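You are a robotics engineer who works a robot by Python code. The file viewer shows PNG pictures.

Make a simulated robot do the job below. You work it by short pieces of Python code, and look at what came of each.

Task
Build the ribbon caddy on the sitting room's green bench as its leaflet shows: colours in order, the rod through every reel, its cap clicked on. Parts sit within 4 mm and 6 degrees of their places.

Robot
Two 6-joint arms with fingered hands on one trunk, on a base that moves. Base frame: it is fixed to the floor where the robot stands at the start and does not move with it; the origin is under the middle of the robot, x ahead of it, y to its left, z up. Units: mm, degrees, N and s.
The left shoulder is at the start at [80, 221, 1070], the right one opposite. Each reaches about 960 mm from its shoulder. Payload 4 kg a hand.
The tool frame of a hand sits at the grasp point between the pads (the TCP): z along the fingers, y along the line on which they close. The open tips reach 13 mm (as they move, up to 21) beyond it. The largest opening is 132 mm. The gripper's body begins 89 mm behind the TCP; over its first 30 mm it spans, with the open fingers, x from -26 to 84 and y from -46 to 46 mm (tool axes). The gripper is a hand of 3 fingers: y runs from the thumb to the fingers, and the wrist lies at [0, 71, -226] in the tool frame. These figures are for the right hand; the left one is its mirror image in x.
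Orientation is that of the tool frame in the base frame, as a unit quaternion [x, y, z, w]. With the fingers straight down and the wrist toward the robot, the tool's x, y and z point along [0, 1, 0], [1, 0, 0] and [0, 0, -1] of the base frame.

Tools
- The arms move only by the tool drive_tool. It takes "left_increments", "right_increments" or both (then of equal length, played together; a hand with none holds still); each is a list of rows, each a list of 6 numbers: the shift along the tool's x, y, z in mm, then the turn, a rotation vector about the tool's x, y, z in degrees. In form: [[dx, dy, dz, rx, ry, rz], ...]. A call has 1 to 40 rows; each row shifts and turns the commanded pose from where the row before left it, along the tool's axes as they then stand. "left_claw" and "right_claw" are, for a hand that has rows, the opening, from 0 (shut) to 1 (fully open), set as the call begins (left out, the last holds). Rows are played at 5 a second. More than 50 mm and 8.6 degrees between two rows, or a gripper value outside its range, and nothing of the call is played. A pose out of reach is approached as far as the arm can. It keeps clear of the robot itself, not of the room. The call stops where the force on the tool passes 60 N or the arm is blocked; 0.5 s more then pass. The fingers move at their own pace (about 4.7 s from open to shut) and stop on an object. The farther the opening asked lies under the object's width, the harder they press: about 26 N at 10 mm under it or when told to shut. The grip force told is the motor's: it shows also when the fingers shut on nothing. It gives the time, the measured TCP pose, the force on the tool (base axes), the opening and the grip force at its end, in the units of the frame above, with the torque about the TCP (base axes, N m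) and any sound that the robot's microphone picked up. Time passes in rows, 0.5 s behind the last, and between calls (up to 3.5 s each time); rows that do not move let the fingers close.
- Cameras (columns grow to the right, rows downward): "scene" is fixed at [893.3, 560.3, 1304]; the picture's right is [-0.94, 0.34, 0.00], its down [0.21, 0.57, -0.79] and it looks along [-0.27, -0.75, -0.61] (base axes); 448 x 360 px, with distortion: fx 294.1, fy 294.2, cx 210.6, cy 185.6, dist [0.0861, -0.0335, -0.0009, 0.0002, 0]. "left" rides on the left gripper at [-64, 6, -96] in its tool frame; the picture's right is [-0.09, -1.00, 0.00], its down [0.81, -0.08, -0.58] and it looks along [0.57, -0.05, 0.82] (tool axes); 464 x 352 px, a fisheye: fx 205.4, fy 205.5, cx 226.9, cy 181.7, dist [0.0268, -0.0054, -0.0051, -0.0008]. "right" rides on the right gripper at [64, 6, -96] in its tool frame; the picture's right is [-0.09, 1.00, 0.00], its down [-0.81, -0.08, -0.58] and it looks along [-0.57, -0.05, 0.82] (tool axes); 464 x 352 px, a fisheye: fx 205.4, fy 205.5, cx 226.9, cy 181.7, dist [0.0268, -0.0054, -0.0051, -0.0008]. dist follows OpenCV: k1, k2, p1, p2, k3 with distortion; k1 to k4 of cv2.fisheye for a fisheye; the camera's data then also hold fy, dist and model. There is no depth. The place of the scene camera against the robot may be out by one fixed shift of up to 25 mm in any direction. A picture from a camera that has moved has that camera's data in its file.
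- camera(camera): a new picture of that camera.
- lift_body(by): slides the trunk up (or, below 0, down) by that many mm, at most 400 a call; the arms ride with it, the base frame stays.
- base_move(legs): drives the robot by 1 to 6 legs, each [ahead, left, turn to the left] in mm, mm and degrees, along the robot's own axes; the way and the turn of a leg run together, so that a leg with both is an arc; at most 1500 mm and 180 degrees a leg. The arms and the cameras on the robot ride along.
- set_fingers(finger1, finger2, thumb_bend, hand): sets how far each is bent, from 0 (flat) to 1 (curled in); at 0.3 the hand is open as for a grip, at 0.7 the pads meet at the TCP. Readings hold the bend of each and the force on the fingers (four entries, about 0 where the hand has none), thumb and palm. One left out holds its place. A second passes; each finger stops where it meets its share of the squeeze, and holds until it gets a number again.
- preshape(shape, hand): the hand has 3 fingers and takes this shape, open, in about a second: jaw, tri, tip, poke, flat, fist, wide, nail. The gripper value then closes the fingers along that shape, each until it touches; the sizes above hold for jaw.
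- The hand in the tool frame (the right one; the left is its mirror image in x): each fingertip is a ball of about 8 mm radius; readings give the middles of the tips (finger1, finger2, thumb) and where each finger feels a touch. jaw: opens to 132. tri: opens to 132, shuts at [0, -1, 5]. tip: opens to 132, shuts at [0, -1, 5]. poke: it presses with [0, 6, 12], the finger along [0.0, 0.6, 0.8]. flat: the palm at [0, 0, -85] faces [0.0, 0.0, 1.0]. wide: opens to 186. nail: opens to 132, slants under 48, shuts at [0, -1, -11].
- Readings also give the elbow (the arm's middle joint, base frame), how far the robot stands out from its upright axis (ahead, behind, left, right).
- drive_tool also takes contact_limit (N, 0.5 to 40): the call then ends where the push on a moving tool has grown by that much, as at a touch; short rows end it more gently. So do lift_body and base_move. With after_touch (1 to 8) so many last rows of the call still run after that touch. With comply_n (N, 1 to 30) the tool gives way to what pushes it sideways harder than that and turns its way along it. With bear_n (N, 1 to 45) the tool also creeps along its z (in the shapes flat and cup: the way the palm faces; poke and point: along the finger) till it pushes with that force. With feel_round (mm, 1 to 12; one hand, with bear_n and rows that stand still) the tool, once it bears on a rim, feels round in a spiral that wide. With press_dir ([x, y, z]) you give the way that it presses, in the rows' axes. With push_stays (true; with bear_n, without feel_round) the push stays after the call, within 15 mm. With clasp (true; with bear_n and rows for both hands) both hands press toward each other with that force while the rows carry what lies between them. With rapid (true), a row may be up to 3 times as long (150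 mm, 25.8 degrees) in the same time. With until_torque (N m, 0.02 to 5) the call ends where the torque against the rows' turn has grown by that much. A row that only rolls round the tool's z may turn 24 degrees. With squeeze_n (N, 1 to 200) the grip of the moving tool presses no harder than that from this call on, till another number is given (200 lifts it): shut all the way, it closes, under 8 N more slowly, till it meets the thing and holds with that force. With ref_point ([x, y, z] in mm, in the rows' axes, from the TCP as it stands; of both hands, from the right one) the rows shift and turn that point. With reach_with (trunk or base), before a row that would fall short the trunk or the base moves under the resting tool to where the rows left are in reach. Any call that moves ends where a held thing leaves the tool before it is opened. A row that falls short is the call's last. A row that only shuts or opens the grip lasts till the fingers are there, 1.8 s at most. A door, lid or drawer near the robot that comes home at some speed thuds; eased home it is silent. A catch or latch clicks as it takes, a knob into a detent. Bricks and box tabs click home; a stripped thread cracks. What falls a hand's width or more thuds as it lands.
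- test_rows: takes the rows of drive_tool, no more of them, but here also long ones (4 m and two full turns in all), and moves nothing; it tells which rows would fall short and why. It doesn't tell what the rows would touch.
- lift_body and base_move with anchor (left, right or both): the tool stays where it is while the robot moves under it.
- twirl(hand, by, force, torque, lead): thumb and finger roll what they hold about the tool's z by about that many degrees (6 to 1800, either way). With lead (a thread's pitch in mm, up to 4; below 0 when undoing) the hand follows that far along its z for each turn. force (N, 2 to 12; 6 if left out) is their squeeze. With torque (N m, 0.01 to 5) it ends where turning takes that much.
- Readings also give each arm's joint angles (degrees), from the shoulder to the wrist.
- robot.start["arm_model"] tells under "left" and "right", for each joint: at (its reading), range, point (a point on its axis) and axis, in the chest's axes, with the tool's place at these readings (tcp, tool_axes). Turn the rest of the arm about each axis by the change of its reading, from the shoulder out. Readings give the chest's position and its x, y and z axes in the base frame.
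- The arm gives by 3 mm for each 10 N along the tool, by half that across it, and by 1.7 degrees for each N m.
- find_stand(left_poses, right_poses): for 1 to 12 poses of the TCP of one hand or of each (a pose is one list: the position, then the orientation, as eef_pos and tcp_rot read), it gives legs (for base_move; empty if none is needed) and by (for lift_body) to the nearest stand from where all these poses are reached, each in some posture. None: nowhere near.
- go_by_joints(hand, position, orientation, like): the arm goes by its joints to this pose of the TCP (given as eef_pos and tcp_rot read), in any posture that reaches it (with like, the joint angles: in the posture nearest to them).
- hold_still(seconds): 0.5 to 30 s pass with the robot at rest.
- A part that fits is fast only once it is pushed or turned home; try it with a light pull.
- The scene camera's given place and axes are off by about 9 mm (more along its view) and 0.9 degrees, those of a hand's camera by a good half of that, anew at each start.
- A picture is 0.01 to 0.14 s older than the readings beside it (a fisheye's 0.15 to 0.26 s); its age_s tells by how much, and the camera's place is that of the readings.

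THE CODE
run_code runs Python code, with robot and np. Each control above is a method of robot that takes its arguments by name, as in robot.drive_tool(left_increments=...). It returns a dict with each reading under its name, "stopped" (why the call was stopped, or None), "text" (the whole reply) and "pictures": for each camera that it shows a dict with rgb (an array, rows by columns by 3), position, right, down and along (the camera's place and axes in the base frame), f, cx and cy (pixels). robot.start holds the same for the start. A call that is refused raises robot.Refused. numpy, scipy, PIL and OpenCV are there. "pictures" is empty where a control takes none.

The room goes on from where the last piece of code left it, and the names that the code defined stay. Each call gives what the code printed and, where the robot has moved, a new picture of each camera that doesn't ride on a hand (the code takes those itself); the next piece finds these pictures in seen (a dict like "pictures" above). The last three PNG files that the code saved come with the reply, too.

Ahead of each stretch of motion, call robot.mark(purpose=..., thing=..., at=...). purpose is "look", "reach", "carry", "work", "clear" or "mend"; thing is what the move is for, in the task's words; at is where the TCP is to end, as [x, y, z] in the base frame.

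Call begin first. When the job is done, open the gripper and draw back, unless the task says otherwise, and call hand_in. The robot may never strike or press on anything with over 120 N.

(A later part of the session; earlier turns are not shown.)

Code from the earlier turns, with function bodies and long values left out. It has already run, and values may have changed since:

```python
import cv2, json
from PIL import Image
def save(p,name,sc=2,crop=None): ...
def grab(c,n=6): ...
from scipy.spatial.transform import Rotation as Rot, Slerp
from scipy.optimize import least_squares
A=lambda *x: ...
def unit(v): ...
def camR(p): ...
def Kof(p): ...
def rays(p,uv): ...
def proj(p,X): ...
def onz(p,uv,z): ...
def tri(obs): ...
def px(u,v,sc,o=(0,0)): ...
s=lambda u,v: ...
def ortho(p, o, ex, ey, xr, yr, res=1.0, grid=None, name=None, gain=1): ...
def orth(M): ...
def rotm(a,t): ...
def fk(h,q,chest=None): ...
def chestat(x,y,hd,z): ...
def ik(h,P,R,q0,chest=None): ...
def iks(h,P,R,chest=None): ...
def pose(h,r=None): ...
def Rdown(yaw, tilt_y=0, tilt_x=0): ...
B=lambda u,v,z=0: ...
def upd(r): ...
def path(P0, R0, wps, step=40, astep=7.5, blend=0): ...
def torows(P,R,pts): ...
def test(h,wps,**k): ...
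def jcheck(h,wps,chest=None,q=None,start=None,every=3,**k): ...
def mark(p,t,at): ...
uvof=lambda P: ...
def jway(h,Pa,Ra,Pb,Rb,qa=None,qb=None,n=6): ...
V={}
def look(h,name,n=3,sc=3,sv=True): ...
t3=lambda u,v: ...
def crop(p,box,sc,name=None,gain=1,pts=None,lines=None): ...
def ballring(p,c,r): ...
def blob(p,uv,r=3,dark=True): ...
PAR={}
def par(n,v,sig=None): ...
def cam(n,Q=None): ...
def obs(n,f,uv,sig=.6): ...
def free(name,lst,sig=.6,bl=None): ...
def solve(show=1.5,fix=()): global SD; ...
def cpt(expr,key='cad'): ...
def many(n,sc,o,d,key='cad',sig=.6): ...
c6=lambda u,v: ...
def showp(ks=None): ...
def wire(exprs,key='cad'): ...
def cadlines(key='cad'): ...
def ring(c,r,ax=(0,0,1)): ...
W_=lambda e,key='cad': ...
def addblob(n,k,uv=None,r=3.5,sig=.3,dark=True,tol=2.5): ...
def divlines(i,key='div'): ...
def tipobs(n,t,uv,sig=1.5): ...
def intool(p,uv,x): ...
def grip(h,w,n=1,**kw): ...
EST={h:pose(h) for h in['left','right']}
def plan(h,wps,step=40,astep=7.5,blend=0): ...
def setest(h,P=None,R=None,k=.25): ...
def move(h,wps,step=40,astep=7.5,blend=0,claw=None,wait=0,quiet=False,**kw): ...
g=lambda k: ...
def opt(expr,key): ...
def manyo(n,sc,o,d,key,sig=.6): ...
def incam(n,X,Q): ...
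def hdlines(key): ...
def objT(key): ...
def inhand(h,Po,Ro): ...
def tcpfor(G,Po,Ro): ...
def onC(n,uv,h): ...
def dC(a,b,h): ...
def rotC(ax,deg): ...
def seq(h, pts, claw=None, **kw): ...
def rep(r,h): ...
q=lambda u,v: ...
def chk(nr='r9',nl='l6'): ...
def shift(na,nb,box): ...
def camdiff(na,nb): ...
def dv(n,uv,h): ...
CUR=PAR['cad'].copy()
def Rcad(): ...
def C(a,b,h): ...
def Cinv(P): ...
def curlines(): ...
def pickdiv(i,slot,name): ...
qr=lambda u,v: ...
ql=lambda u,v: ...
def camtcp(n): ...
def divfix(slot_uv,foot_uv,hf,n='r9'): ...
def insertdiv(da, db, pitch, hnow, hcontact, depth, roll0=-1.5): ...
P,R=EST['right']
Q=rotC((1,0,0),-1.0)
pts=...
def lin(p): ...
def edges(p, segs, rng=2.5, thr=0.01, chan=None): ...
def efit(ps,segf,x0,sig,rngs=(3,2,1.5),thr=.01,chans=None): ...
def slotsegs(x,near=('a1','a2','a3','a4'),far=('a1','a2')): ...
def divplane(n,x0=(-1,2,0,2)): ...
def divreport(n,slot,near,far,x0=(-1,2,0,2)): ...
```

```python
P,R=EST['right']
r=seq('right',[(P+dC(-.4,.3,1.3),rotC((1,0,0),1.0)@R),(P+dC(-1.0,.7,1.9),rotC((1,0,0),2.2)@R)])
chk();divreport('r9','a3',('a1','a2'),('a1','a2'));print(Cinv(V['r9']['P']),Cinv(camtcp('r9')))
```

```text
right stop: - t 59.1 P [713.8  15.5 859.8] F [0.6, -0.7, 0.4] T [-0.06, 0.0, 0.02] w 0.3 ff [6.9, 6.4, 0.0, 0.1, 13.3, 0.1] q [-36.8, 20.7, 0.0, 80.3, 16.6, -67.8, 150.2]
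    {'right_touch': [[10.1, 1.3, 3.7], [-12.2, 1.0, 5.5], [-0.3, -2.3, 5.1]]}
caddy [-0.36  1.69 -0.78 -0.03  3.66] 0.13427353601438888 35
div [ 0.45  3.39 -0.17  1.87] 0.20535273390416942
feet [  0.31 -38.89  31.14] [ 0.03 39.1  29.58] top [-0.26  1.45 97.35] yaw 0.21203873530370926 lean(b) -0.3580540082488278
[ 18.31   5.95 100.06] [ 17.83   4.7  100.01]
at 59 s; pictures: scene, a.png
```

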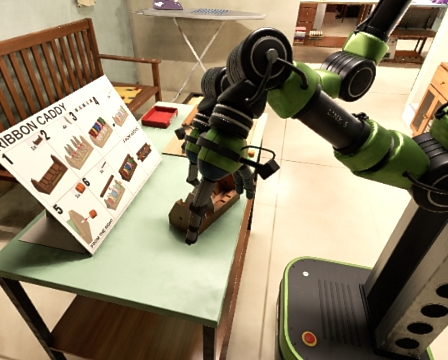

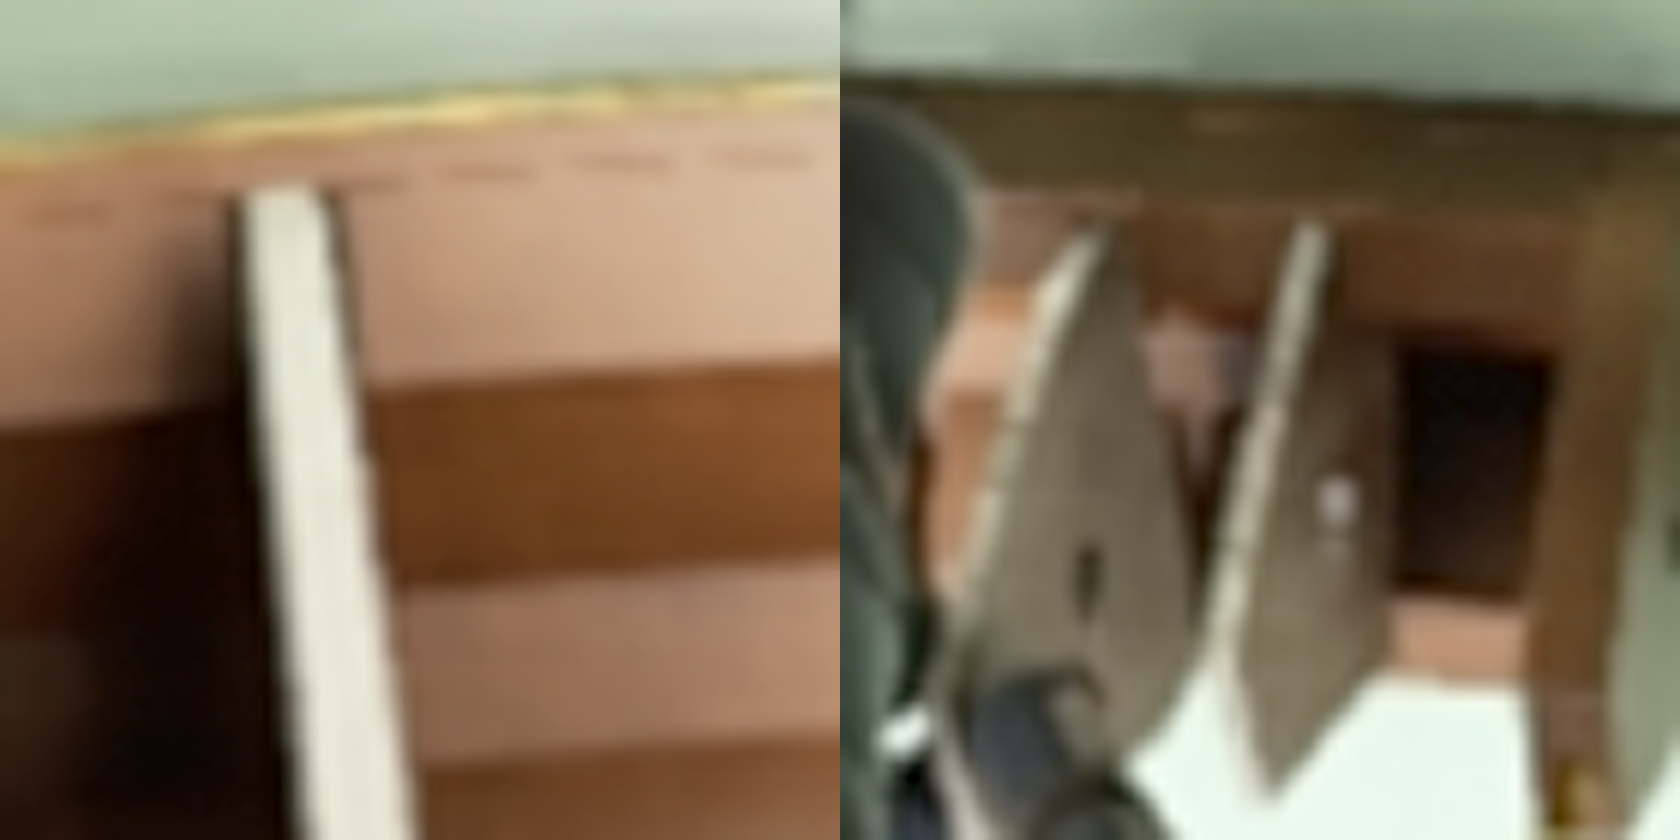

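```python
P,R=EST['right']
r=seq('right',[(P+dC(-.1,.3,-.7),None),(P+dC(-.1,.3,-2),None),(P+dC(-.1,.1,-4),None),(P+dC(-.1,-1,-6.5),rotC((1,0,0),.9)@R),(P+dC(-.1,-1.8,-9),rotC((1,0,0),1.5)@R)]+[(P+dC(-.1,-1.8,-z),None) for z in (12,15)],contact_limit=3.5)
print(Cinv(EST['right'][0]));chk()
```

```text
right stop: - t 61.0 P [716.3  13.4 847. ] F [0.3, -0.9, -0.2] T [0.02, 0.02, -0.01] w 0.3 ff [6.7, 6.5, 0.0, 0.1, 13.1, 0.1] q [-35.8, 21.2, 0.0, 77.3, 19.0, -66.0, 148.8]
    {'right_touch': [[12.1, 1.3, 5.6], [-11.8, 1.5, 5.3], [-0.1, -3.6, 3.6]]}
[18.97  2.58 86.06]
at 61 s; pictures: scene, a.png
```

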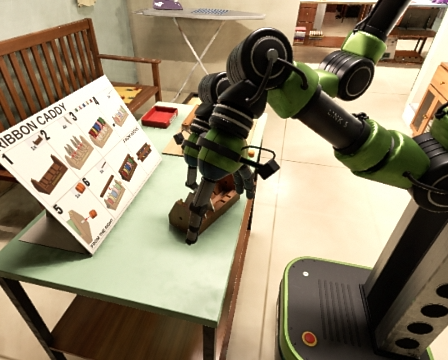

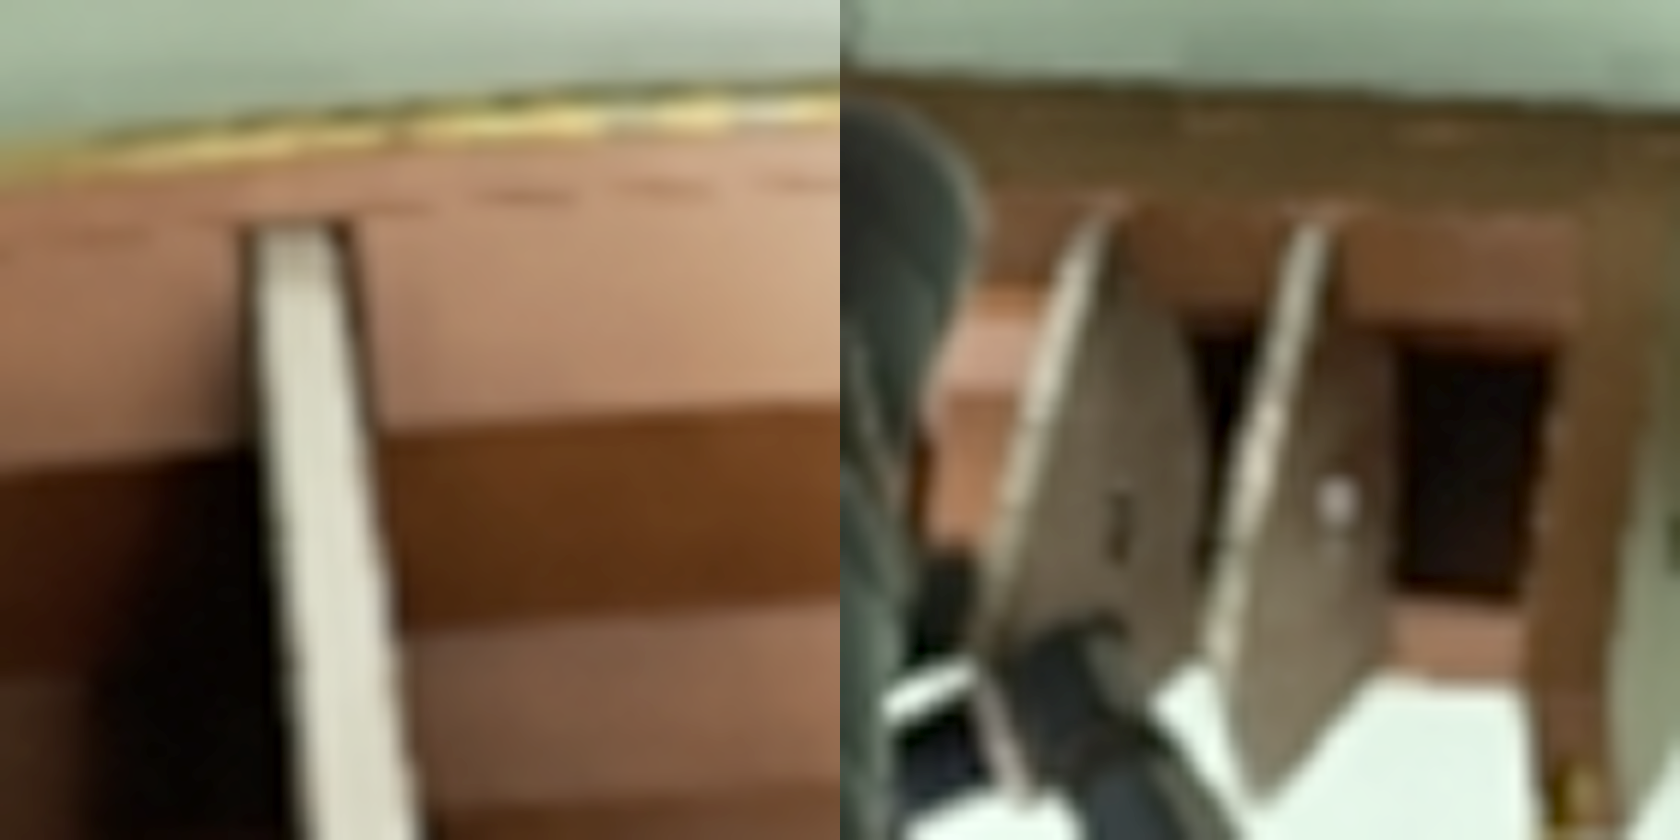

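```python
def resync(h,n=None,w=.67):
    if n is None: n='tmp';look(h,n,n=1,sv=False)
    m=(V[n]['P']+camtcp(n))/2;P,R=EST[h];EST[h]=(P+w*(m-P),R)
def nextdiv(i,old,name):
    P,R=EST['right'];mark('clear',old,P+A(0,0,24))
    seq('right',[(P+A(0,0,z),None) for z in (.3,1.5,5,12,24)],claw=14/132)
    top=W_('%d*dp,0,dh'%i,'div');Rg=Rdown(PAR['div'][2]);mark('reach',name,top+A(0,0,-3))
    r=move('right',[(P+A(0,0,70),None),(top+A(0,0,75),Rg),(top+A(0,0,18),Rg)],step=35,blend=45,claw=22/132)
    look('right','p%d'%i,n=4,sv=False);resync('right','p%d'%i)
nextdiv(2,'second divider','third divider')
look('left','l7',n=4,sv=False);crop(cam('l7'),(110,150,210,255),8,'c.png',1.4)
def pickdiv(i,slot,name):
    top=W_('%d*dp,0,dh'%i,'div');Rg=Rdown(PAR['div'][2])
    Pg=top+A(0,0,-3)+Rg[:,1]*0.3
    r=move('right',[(Pg,Rg)],step=8,quiet=True)
    r=grip('right',0,1,squeeze_n=15)
    look('right','g%d'%i,n=3,sv=False)
    assert r['right_finger forces'][4]>8 and r['right_grip_width']>1
    P=EST['right'][0];Rp=rotC((1,0,0),-2.5)@rotC((0,1,0),4)@Rdown(CUR[2]-180)
    mark('carry',name,C(slot,0,88))
    r=move('right',[(P+A(0,0,24),None)],step=8,quiet=True)
    assert not r['stopped']
    r=move('right',[(P+A(0,0,110),None),(C(slot,2,200),Rp),(C(slot+1,2.5,111),Rp)],step=30,blend=40,wait=1)
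pickdiv(2,g('a2'),'third divider');chk();divreport('r9','a2',('a1',),());print(Cinv(V['r9']['P']),Cinv(camtcp('r9')))
```

```text
right stop: - t 63.2 P [714.1  12.5 871.7] F [-0.1, 0.8, -0.8] T [0.0, 0.02, -0.01] w 14.5 ff [0.1, 0.0, 0.0, 0.0, 0.1, 0.0] q [-35.8, 21.2, 0.0, 81.1, 18.4, -69.6, 150.2]
right stop: - t 67.0 P [ 545.  -366.2  861.4] F [0.2, -0.4, 0.0] T [0.0, 0.01, 0.01] w 22.2 ff [0.1, 0.0, 0.1, 0.0, 0.0, 0.0] q [14.0, 21.5, 0.0, 78.7, 40.5, -106.2, 87.2]
    off [ 2.99 -0.89  0.64] [0.06 0.58 0.24]
right stop: - t 70.8 P [ 541.3 -364.6  839.5] F [-0.15, -0.04, -0.04] T [-0.01, 0.05, 0.03] w 0.0 ff [7.2, 8.0, 0.1, 0.0, 15.0, 0.0] q [14.2, 20.8, 0.0, 76.1, 40.1, -103.4, 84.4]
    {'right_touch': [[12.4, 3.1, 5.4], [-10.6, 3.4, 5.1], [-0.3, -1.0, 4.2]]}
[[11.8, 7.4, 4.8], [-11.6, 8.1, 5.4], [-0.4, -7.3, 4.7]] [0.7, 0.7, 0.71]
Traceback (most recent call last):
  File "code42", line 25, in <module>
    pickdiv(2,g('a2'),'third divider');chk();divreport('r9','a2',('a1',),());print(Cinv(V['r9']['P']),Cinv(camtcp('r9')))
    ~~~~~~~^^^^^^^^^^^^^^^^^^^^^^^^^^^
  File "code42", line 19, in pickdiv
    assert r['right_finger forces'][4]>8 and r['right_grip_width']>1
           ^^^^^^^^^^^^^^^^^^^^^^^^^^^^^^^^^^^^^^^^^^^^^^^^^^^^^^^^^
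AssertionError
at 71 s; pictures: scene, c.png
```

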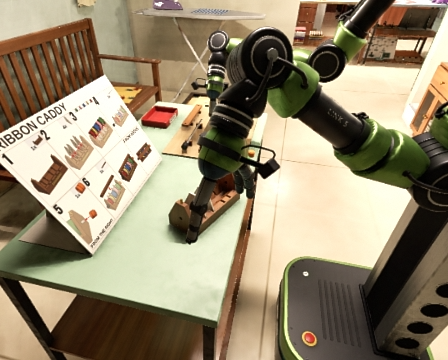

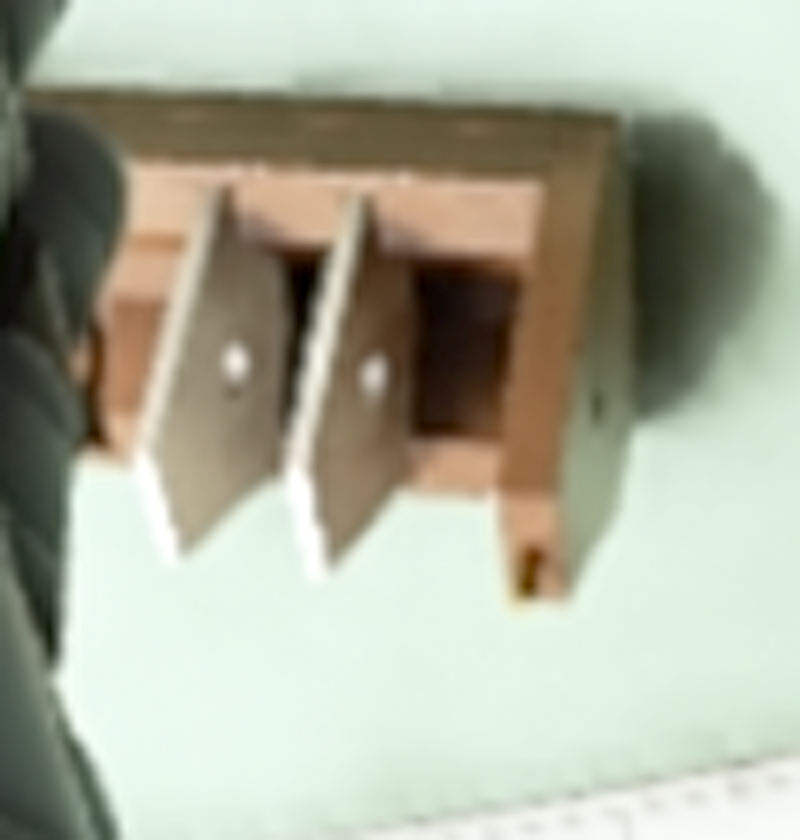

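```python
Image.fromarray(np.hstack([crop(V[n],(185,70,275,205),6,gain=1.3) for n in['g1','g2']])).save('a.png');print(divplane('g2',(0,0,0,2))[:2])
```

```text
(array([1.78, 3.28, 0.63, 1.87]), np.float64(0.17931693294330572))
at 71 s; pictures: a.png
```

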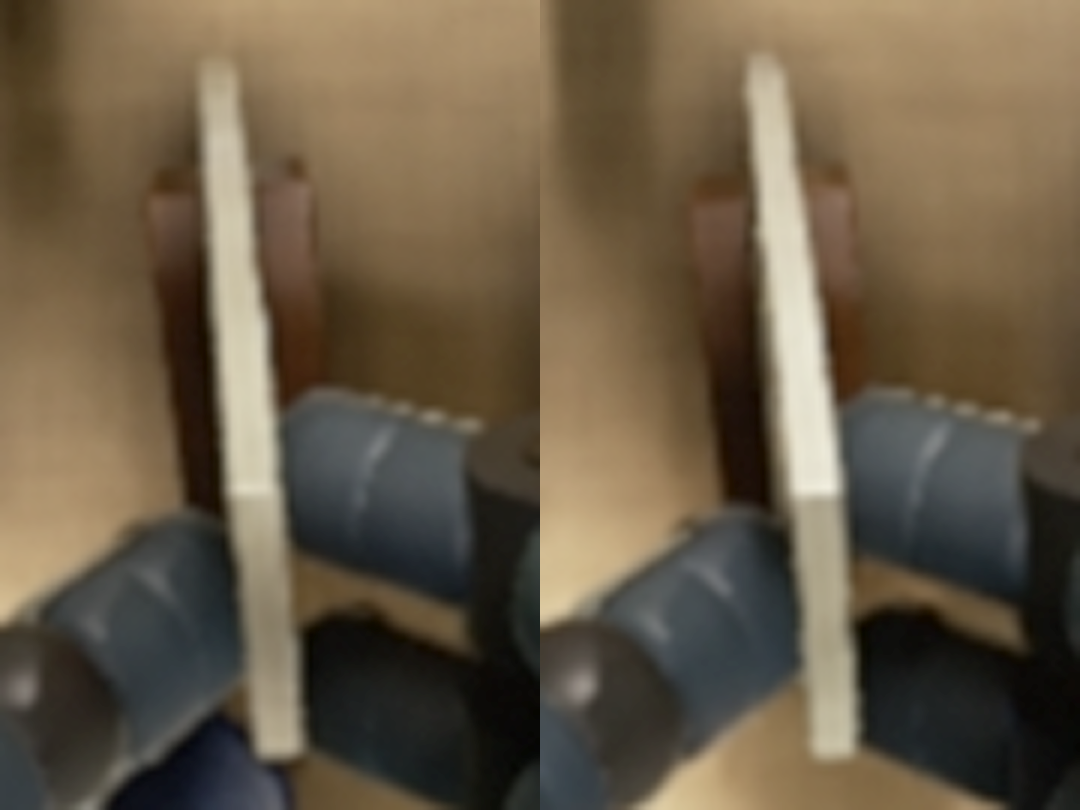

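```python
def carrydiv(slot,name,pitch=3):
    P=EST['right'][0];Rp=rotC((1,0,0),-2.5)@rotC((0,1,0),pitch)@Rdown(CUR[2]-180)
    mark('carry',name,C(slot,0,88))
    r=move('right',[(P+A(0,0,24),None)],step=8,quiet=True)
    assert not r['stopped']
    r=move('right',[(P+A(0,0,115),None),(C(slot,2,200),Rp),(C(slot+2,2.5,110),Rp)],step=30,blend=35,wait=1)
carrydiv(g('a2'),'third divider');chk();divreport('r9','a2',('a1',),());print(Cinv(V['r9']['P']),Cinv(camtcp('r9')))
crop(cam('r9'),(150,62,310,202),7,'b.png',1.2);
```

```text
right stop: - t 76.6 P [676.9 -10.4 871.5] F [-0.1, 0.2, -1.1] T [0.01, -0.02, -0.01] w 0.0 ff [6.8, 7.6, 0.1, 0.1, 14.4, 0.0] q [-34.6, 14.2, 0.0, 91.5, 16.7, -72.1, 149.0]
    {'right_touch': [[12.1, 2.8, 5.4], [-10.9, 2.2, 4.2], [-0.7, -0.9, 3.6]]}
    off [-1.    0.43  1.76] [ 0.37 -0.16 -0.06]
caddy [-0.77 -0.29  0.06  0.26  3.57] 0.11443133219679813 14
div [ 0.39  0.27 -0.68  1.81] 0.36913565687059907
feet [ -2.33 -39.75  43.8 ] [-2.8  38.19 40.74] top [  0.26   1.86 109.16] yaw 0.2484712931483677 lean(b) 2.423042233825199
[-26.7    3.39 111.76] [-28.03   3.08 112.64]
at 77 s; pictures: scene, a.png, b.png
```

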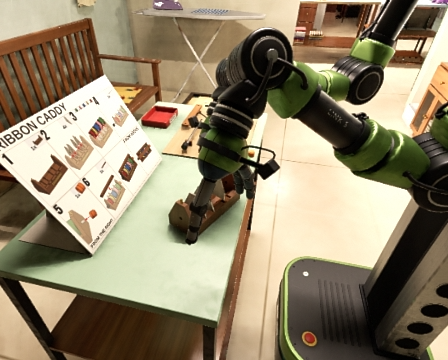

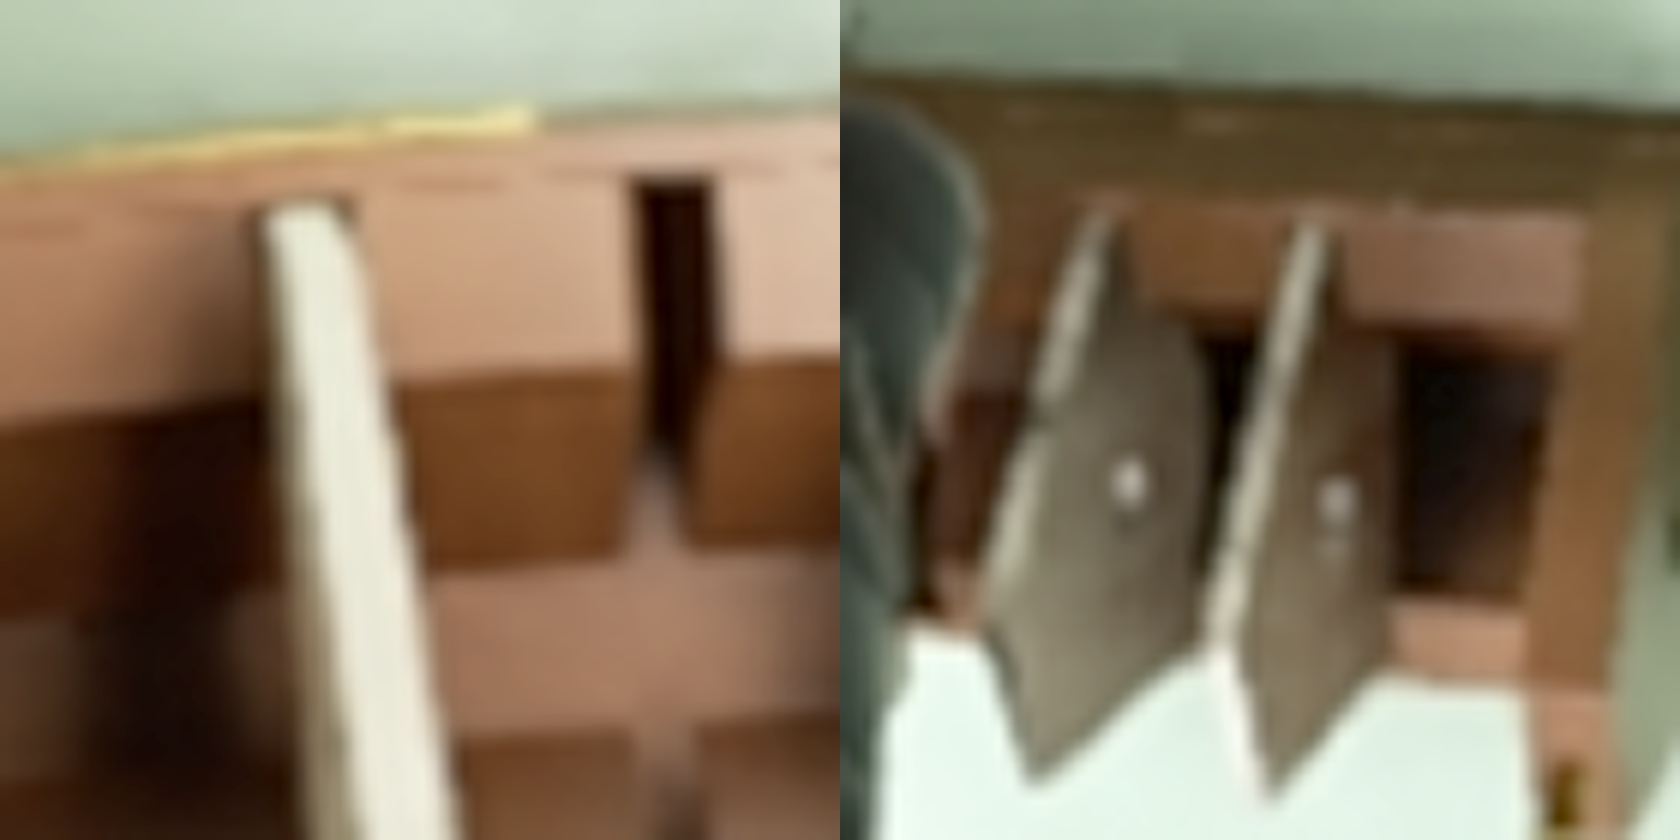

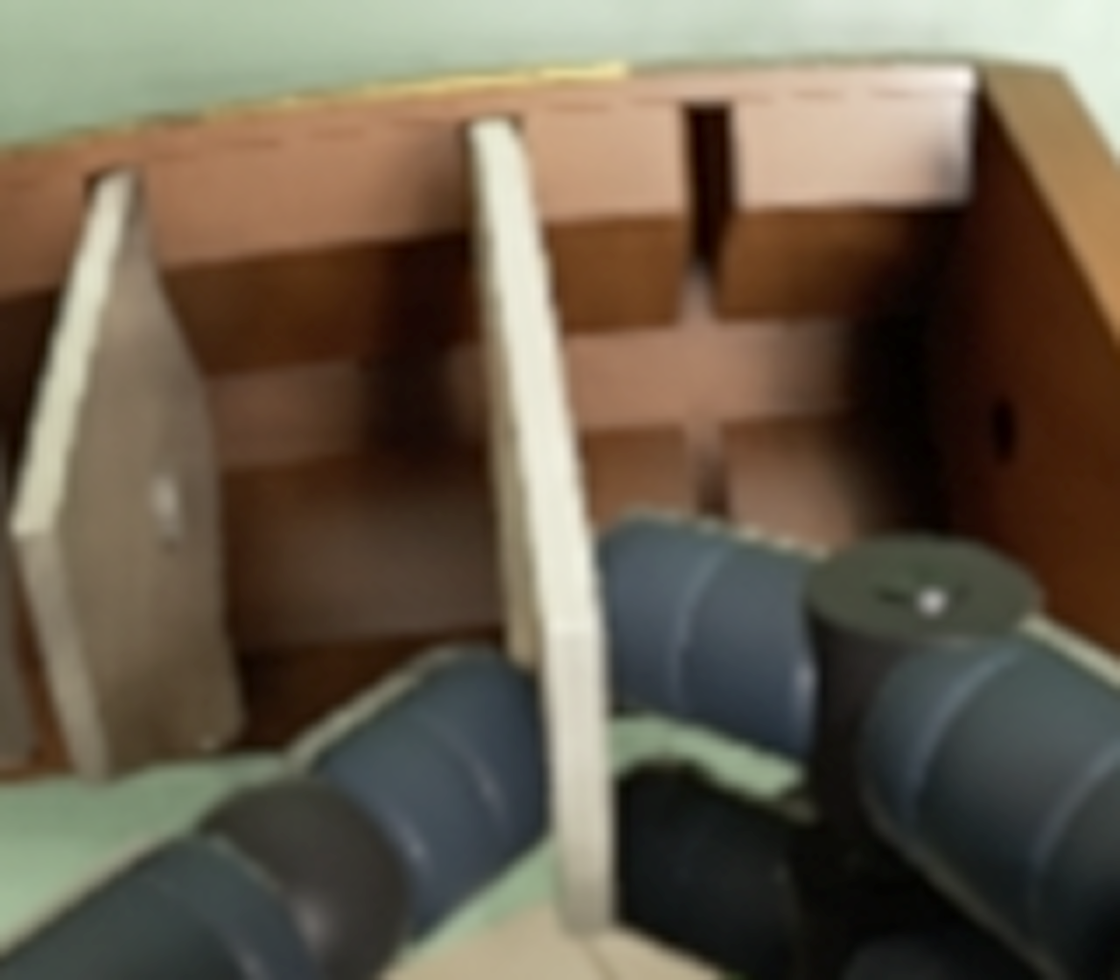

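```python
divreport('r9','a2',('a1',),(),(2.2,3.5,0,1.9));divfix(qr(305,198),qr(300,203),43)
```

```text
caddy [-0.77 -0.29  0.06  0.26  3.57] 0.11443133219679813 14
div [1.9  4.51 1.38 1.89] 0.15046132107171314
feet [ -0.28 -39.88  43.91] [ 2.05 38.02 40.73] top [ -1.25   1.87 109.23] yaw -1.634927044616215 lean(b) -1.8985925040076665
slot [-29.25 -40.54  30.4 ] foot [-28.83 -41.21  43.  ] foot-slot [ 0.42 -0.67 12.6 ] foot in tool [41.58 -2.55 70.5 ] tilt 1.3232631550684482
at 77 s; pictures: none, as the robot has not moved
```

```python
def about(P,R,piv,Q,d): return (piv+A(d)+Q@(P-piv),Q@R)
P,R=EST['right']
r=move('right',[about(P,R,P+R@A(0,-3,70),rotC((0,0,1),1.5)@rotC((0,1,0),1.7),dC(-.9,-1.3,-7.5))],step=4,astep=1.2,wait=1)
chk();divreport('r9','a2',('a1',),(),(1.9,4.5,1.4,1.9));print(Cinv(V['r9']['P']),Cinv(camtcp('r9')))
```

```text
right stop: - t 77.5 P [678.3 -11.6 863.8] F [-0.2, -0.3, -0.8] T [-0.03, 0.0, -0.01] w 0.0 ff [7.0, 8.1, 0.0, 0.0, 15.1, 0.0] q [-34.7, 15.4, 0.0, 88.7, 16.5, -72.7, 147.5]
    {'right_touch': [[13.0, 3.1, 3.7], [-11.8, 1.8, 5.2], [-0.1, -0.9, 3.7]]}
    off [-0.94 -0.41  1.16] [-0.1   0.38 -0.19]
caddy [ 0.51 -0.03  0.05 -0.02  3.63] 0.10333511043590096 14
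div [1.68 4.72 1.39 1.88] 0.14845137296096028
feet [ -0.98 -42.49  36.91] [-0.96 35.44 33.67] top [ -0.82  -0.74 102.23] yaw -0.01664530046503217 lean(b) 0.12952893179843314
[-26.14   1.63 104.06] [-26.45   0.92 105.56]
at 78 s; pictures: scene, a.png
```

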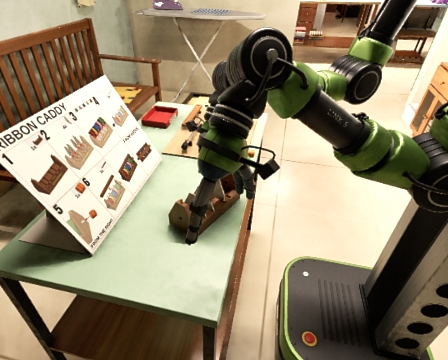

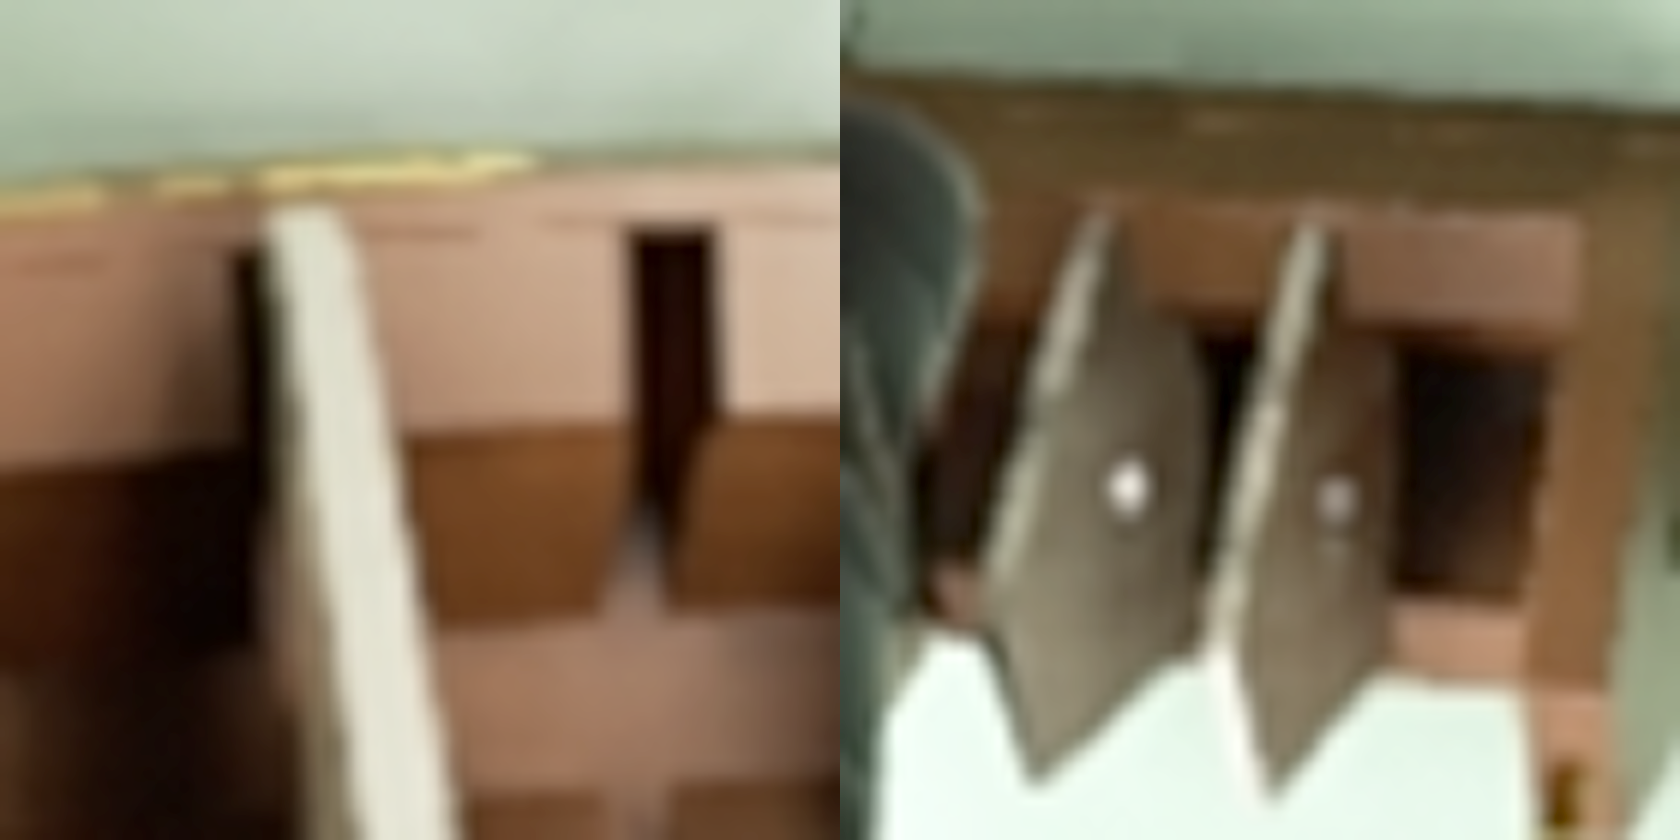

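```python
def insertdiv(da,db,dz,depth,roll=2.2):
    P,R=EST['right'];ft=P+R@A(0,-3,70)
    at=lambda a,b,h,ro:about(P,R,ft,rotC((1,0,0),ro),dC(a,b,-h))
    pts=[at(da,db-2.4,dz-2.3,0),at(da,db-2.2,dz-1.2,0),at(da,db-2.2,dz,0),at(da,db-.8,dz+.1,0),at(da,db,dz+.2,0),at(da,db,dz+1,0),at(da,db,dz+2.5,0),at(da,db-.2,dz+4.5,.2*roll),at(da,db-.5,dz+7,.6*roll),at(da,db-.6,dz+9.5,roll)]
    pts+=[at(da,db-.6,dz+z,roll) for z in np.linspace(9.5,depth,int(np.ceil((depth-9.5)/3))+1)[1:]]
    r=seq('right',pts,contact_limit=3.5);print(Cinv(EST['right'][0]));return r
r=insertdiv(.9,3.4,3.0,17);chk()
```

```text
right stop: stopped in row 9 (right hand): the force on the tool changed by as much as was asked; the  t 79.8 P [677.1  -8.  859.6] F [-0.4, 0.2, 2.1] T [-0.04, -0.01, 0.0] w 0.0 ff [8.0, 8.2, 0.0, 0.2, 15.8, 0.0] q [-35.1, 15.4, 0.0, 87.9, 16.3, -71.7, 147.8]
    {'right_touch': [[12.0, 3.4, 3.9], [-11.1, 1.9, 5.6], [0.1, -2.1, 3.9]]}
[-25.26   5.32  99.86]
at 80 s; pictures: scene, a.png
```

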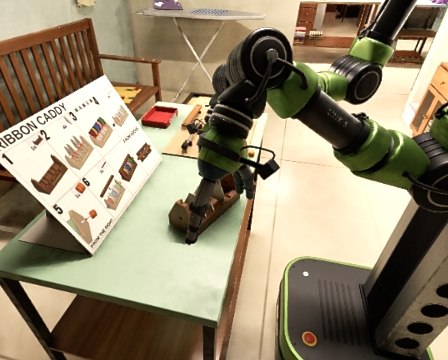

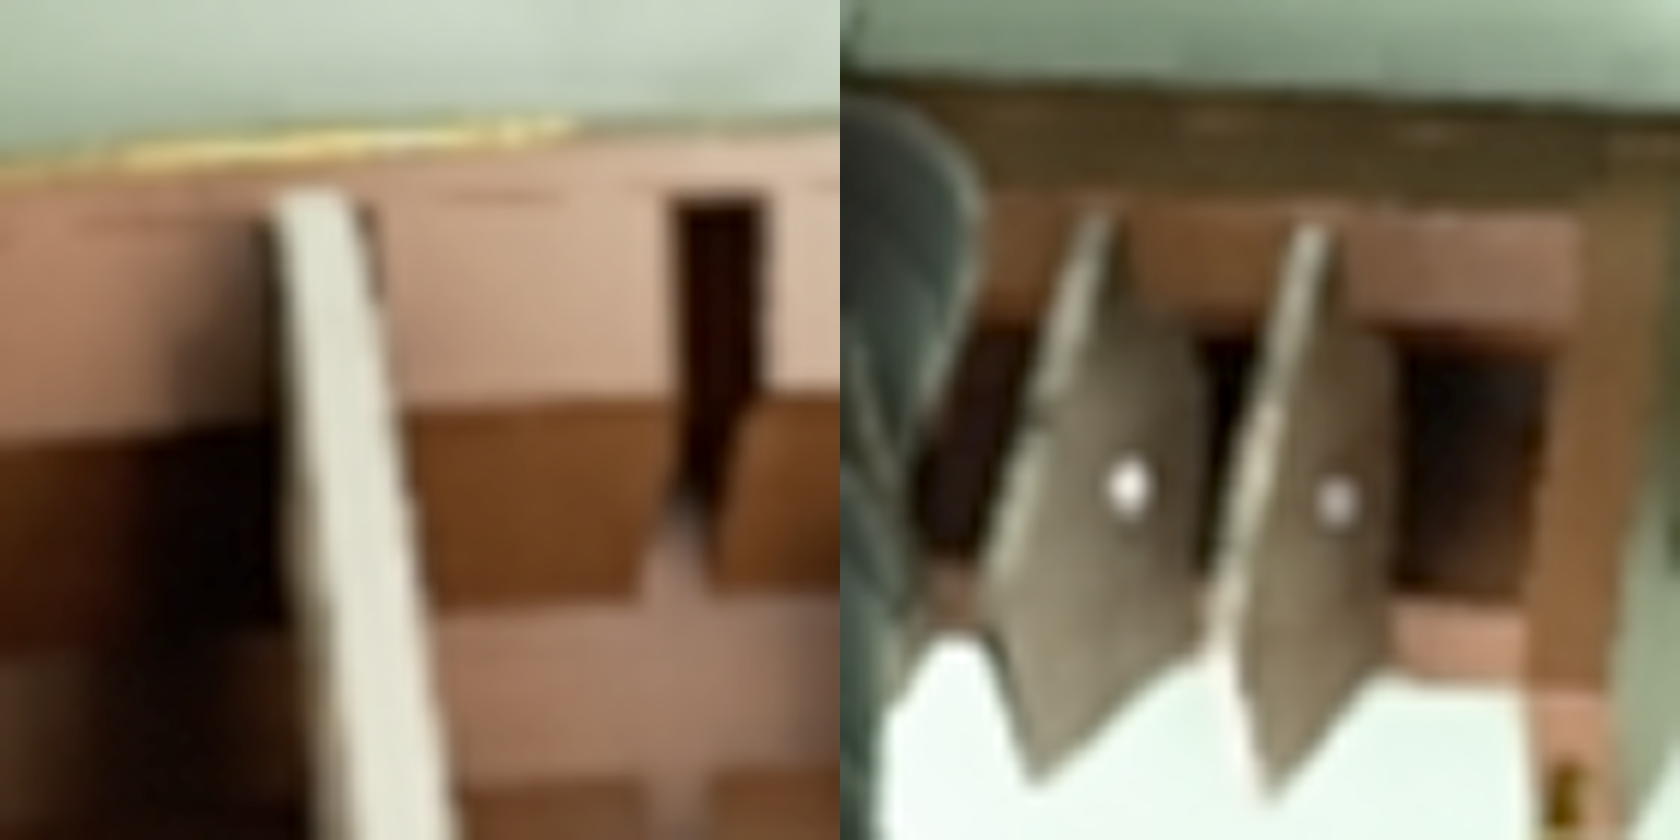

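```python
divreport('r9','a2',('a1',),(),(1.9,4.5,1.4,1.9))
P,R=EST['right']
r=seq('right',[(P+dC(-.3,-.2,1.3),rotC((1,0,0),.6)@R),(P+dC(-.8,-.5,1.9),rotC((1,0,0),1.5)@R)])
chk();divreport('r9','a2',('a1',),(),(1.9,4.5,1.4,1.9));
```

```text
caddy [ 0.65 -0.91  0.04 -0.4   3.67] 0.13873838602197314 14
div [1.49 4.15 1.84 1.88] 0.1726136431648713
feet [  0.27 -39.29  30.2 ] [ 0.52 38.64 26.85] top [ 1.01  2.56 95.46] yaw -0.2099890753483943 lean(b) 0.5151991246201666
right stop: - t 80.7 P [677.7  -7.7 861.3] F [0.9, 0.0, 0.0] T [-0.03, -0.01, 0.01] w 0.0 ff [7.6, 8.2, 0.0, 0.0, 15.7, 0.0] q [-34.3, 15.9, 0.0, 87.4, 18.2, -72.7, 147.6]
    {'right_touch': [[12.2, 3.4, 4.1], [-10.8, 1.9, 5.3], [0.3, -2.5, 4.0]]}
caddy [ 1.23 -0.38  0.04 -0.49  3.72] 0.13435298076965996 14
div [1.59 4.28 1.61 1.88] 0.18779510501381858
feet [  0.89 -37.19  31.52] [ 0.6  40.81 30.79] top [ 1.1   2.44 98.15] yaw 0.21230398683770546 lean(b) 0.30496624594765853
at 81 s; pictures: scene, a.png
```

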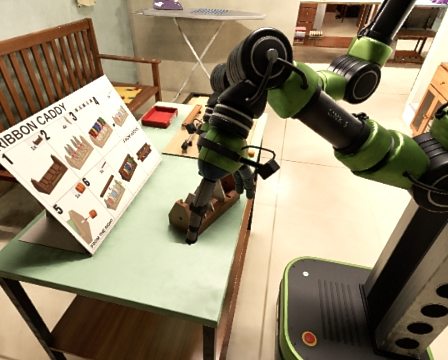

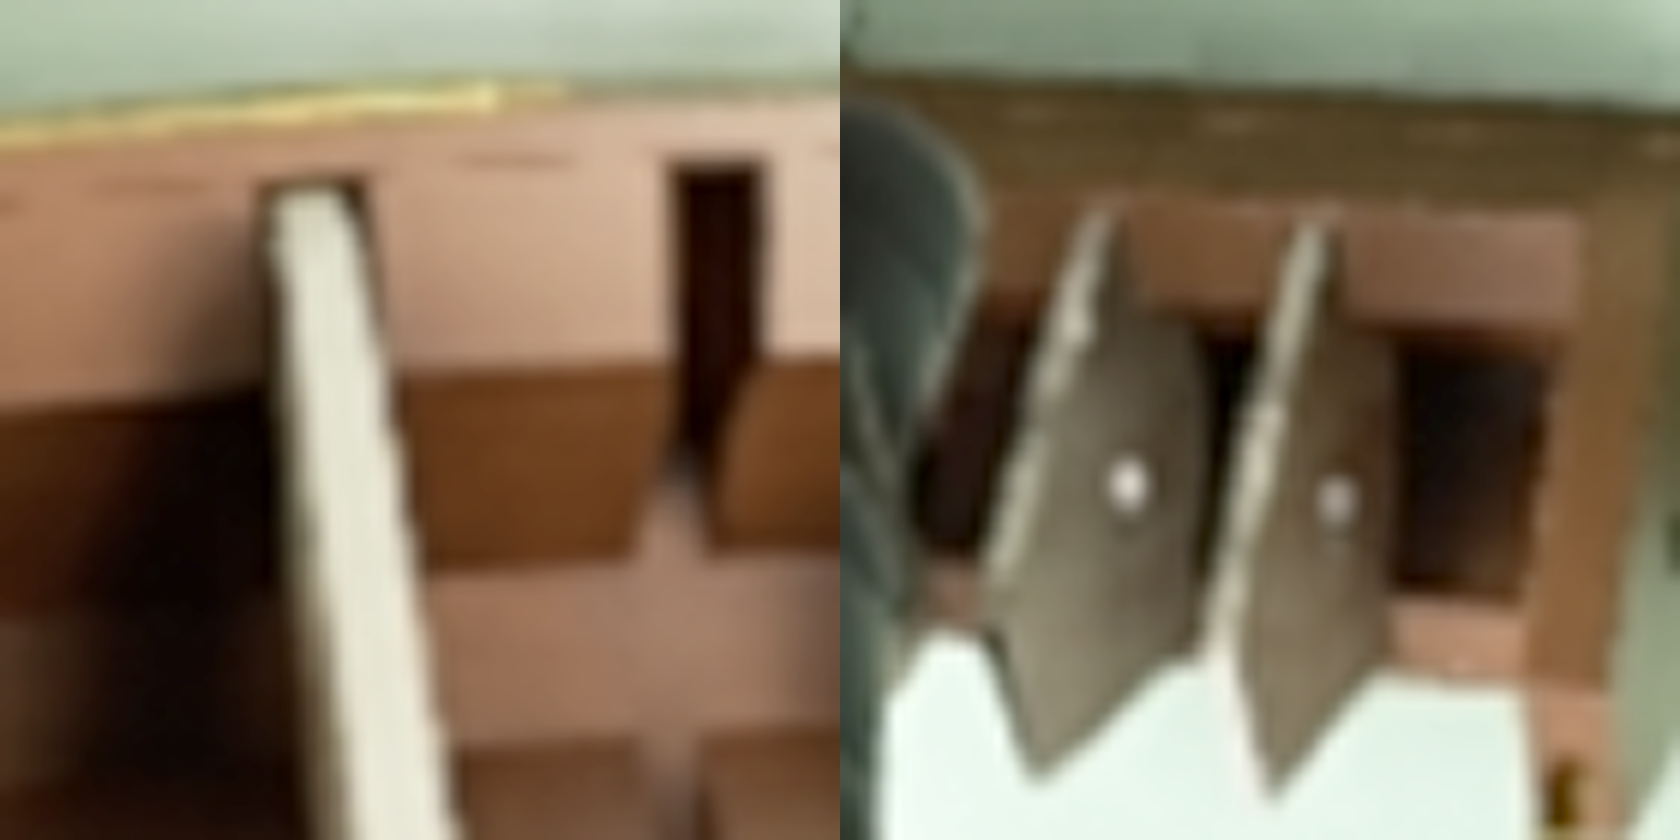

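```python
P,R=EST['right']
r=seq('right',[(P+dC(-.5,-.2,-.3),None),(P+dC(-.5,-.3,-1.8),None),(P+dC(-.5,-.4,-4),None),(P+dC(-.6,-1.3,-6.5),rotC((1,0,0),.7)@R),(P+dC(-.6,-2,-9),rotC((1,0,0),1.3)@R)]+[(P+dC(-.6,-2,-z),None) for z in (12,15,18)],contact_limit=3.5)
print(Cinv(EST['right'][0]));chk()
```

```text
right stop: - t 82.8 P [677.4 -11.  843.6] F [0.8, 0.0, -0.1] T [-0.05, 0.02, -0.03] w 0.0 ff [7.6, 8.1, 0.1, 0.0, 15.8, 0.0] q [-33.6, 16.0, 0.0, 84.4, 19.6, -70.7, 146.3]
    {'right_touch': [[12.7, 2.8, 3.6], [-11.1, 1.5, 4.8], [0.4, -1.2, 4.3]]}
[-26.37   2.85  83.75]
at 83 s; pictures: scene, a.png
```

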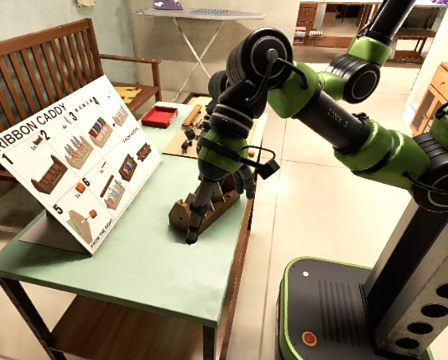

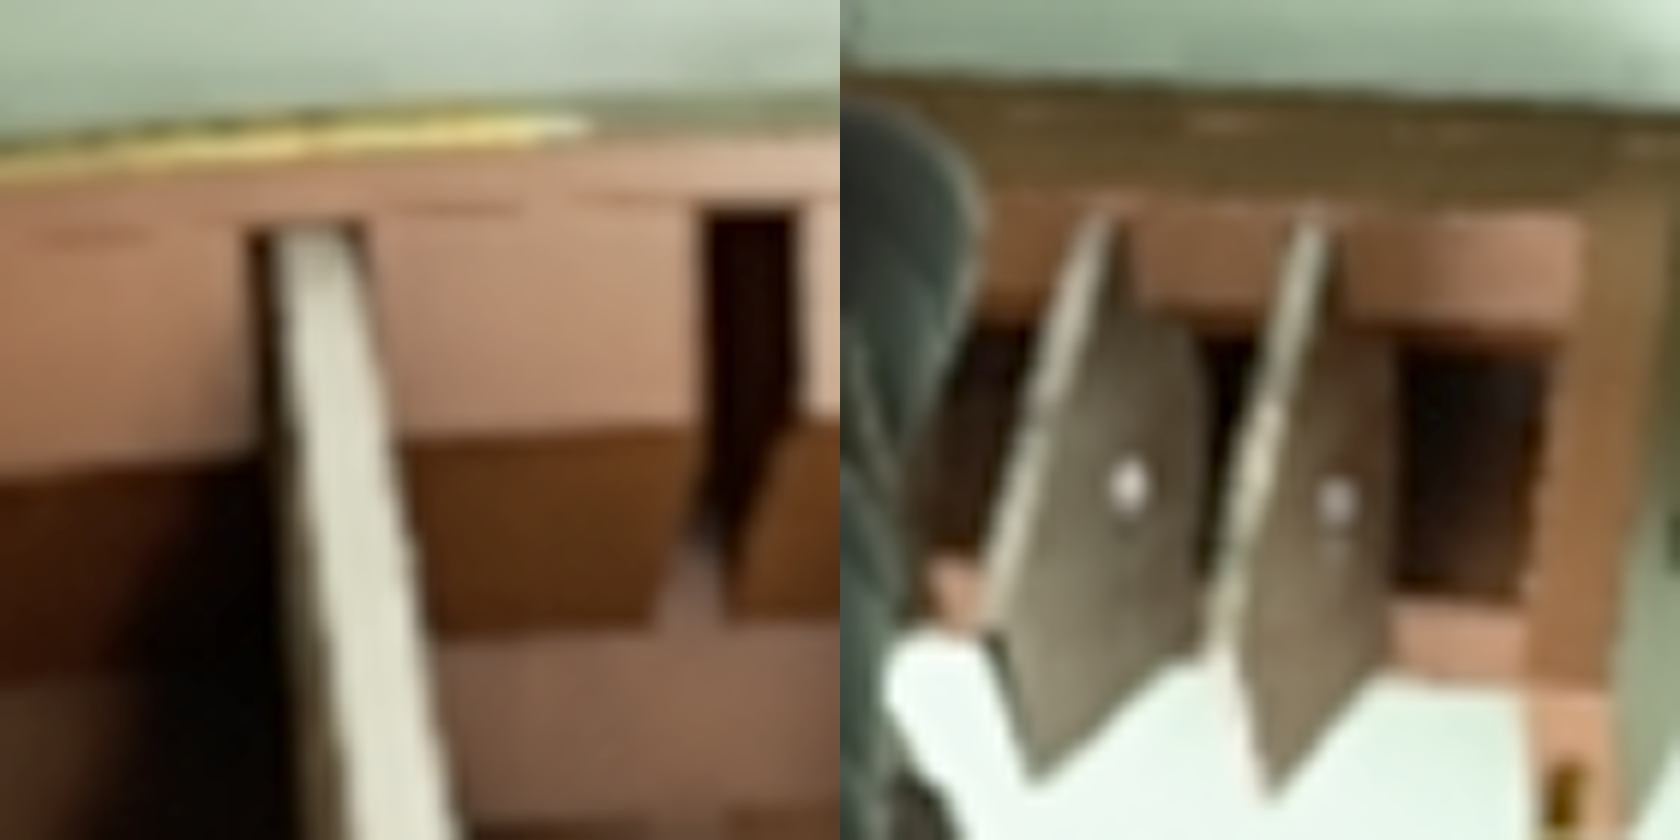

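```python
nextdiv(3,'third divider','fourth divider')
top=W_('3*dp,0,dh','div');Rg=Rdown(PAR['div'][2])
r=move('right',[(top+A(0,0,-2.5)+Rg[:,1]*0.8,Rg)],step=8,quiet=True)
r=grip('right',0,1,squeeze_n=15)
look('right','g3',n=3,sv=False)
assert min(r['right_finger forces'][:2])>4
carrydiv(g('a1'),'fourth divider',4);chk()
crop(cam('r9'),(150,62,310,202),7,'b.png',1.2);save(V['p3'],'c.png',3)
```

```text
right stop: - t 85.3 P [678.  -11.2 866. ] F [-0.7, -0.6, 0.5] T [0.0, -0.01, 0.03] w 13.5 ff [0.0, 0.1, 0.0, 0.0, 0.0, 0.0] q [-33.4, 16.5, 0.0, 87.6, 19.3, -74.2, 147.4]
right stop: - t 89.5 P [ 512.3 -410.1  860.9] F [0.1, -0.2, -0.1] T [0.05, -0.01, 0.0] w 21.6 ff [0.1, 0.0, 0.0, 0.1, 0.0, 0.0] q [19.8, 23.6, 0.0, 75.4, 40.3, -108.7, 82.0]
    off [1.09 0.32 0.14] [ 0.43  0.23 -0.12]
right stop: - t 92.1 P [ 511.7 -410.9  839.4] F [-0.07, -0.06, 0.13] T [0.01, 0.02, 0.0] w 1.0 ff [6.3, 6.9, 0.0, 0.0, 12.9, 0.0] q [19.9, 23.3, 0.0, 72.3, 39.3, -105.7, 79.2]
    {'right_touch': [[12.1, 2.7, 4.8], [-11.6, 1.2, 4.9], [0.0, -3.7, 2.7]]}
[[12.1, 6.5, 4.8], [-12.9, 6.6, 4.3], [0.1, -9.1, 3.4]] [0.7, 0.7, 0.69]
right stop: - t 94.1 P [ 513.4 -408.1  919.4] F [-0.1, 0.2, -0.5] T [0.03, -0.01, 0.0] w 1.6 ff [6.7, 6.9, 0.0, 0.0, 13.8, 0.1] q [19.6, 24.3, 0.0, 84.4, 42.5, -115.4, 88.5]
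    {'right_touch': [[11.4, 1.3, 3.7], [-10.9, 1.0, 4.8], [-0.3, -2.3, 3.9]], 'right hand out of reach, approached as far as the arm can': 'row 3 (row 3: joint 5 at its end (1 is at the shoulder); short by 26.0 mm and 0.0 degrees)'}
    off [-142.34 -383.53   49.66] [ 4.34 -1.16 23.82]
at 94 s; pictures: scene, a.png, b.png, c.png
```

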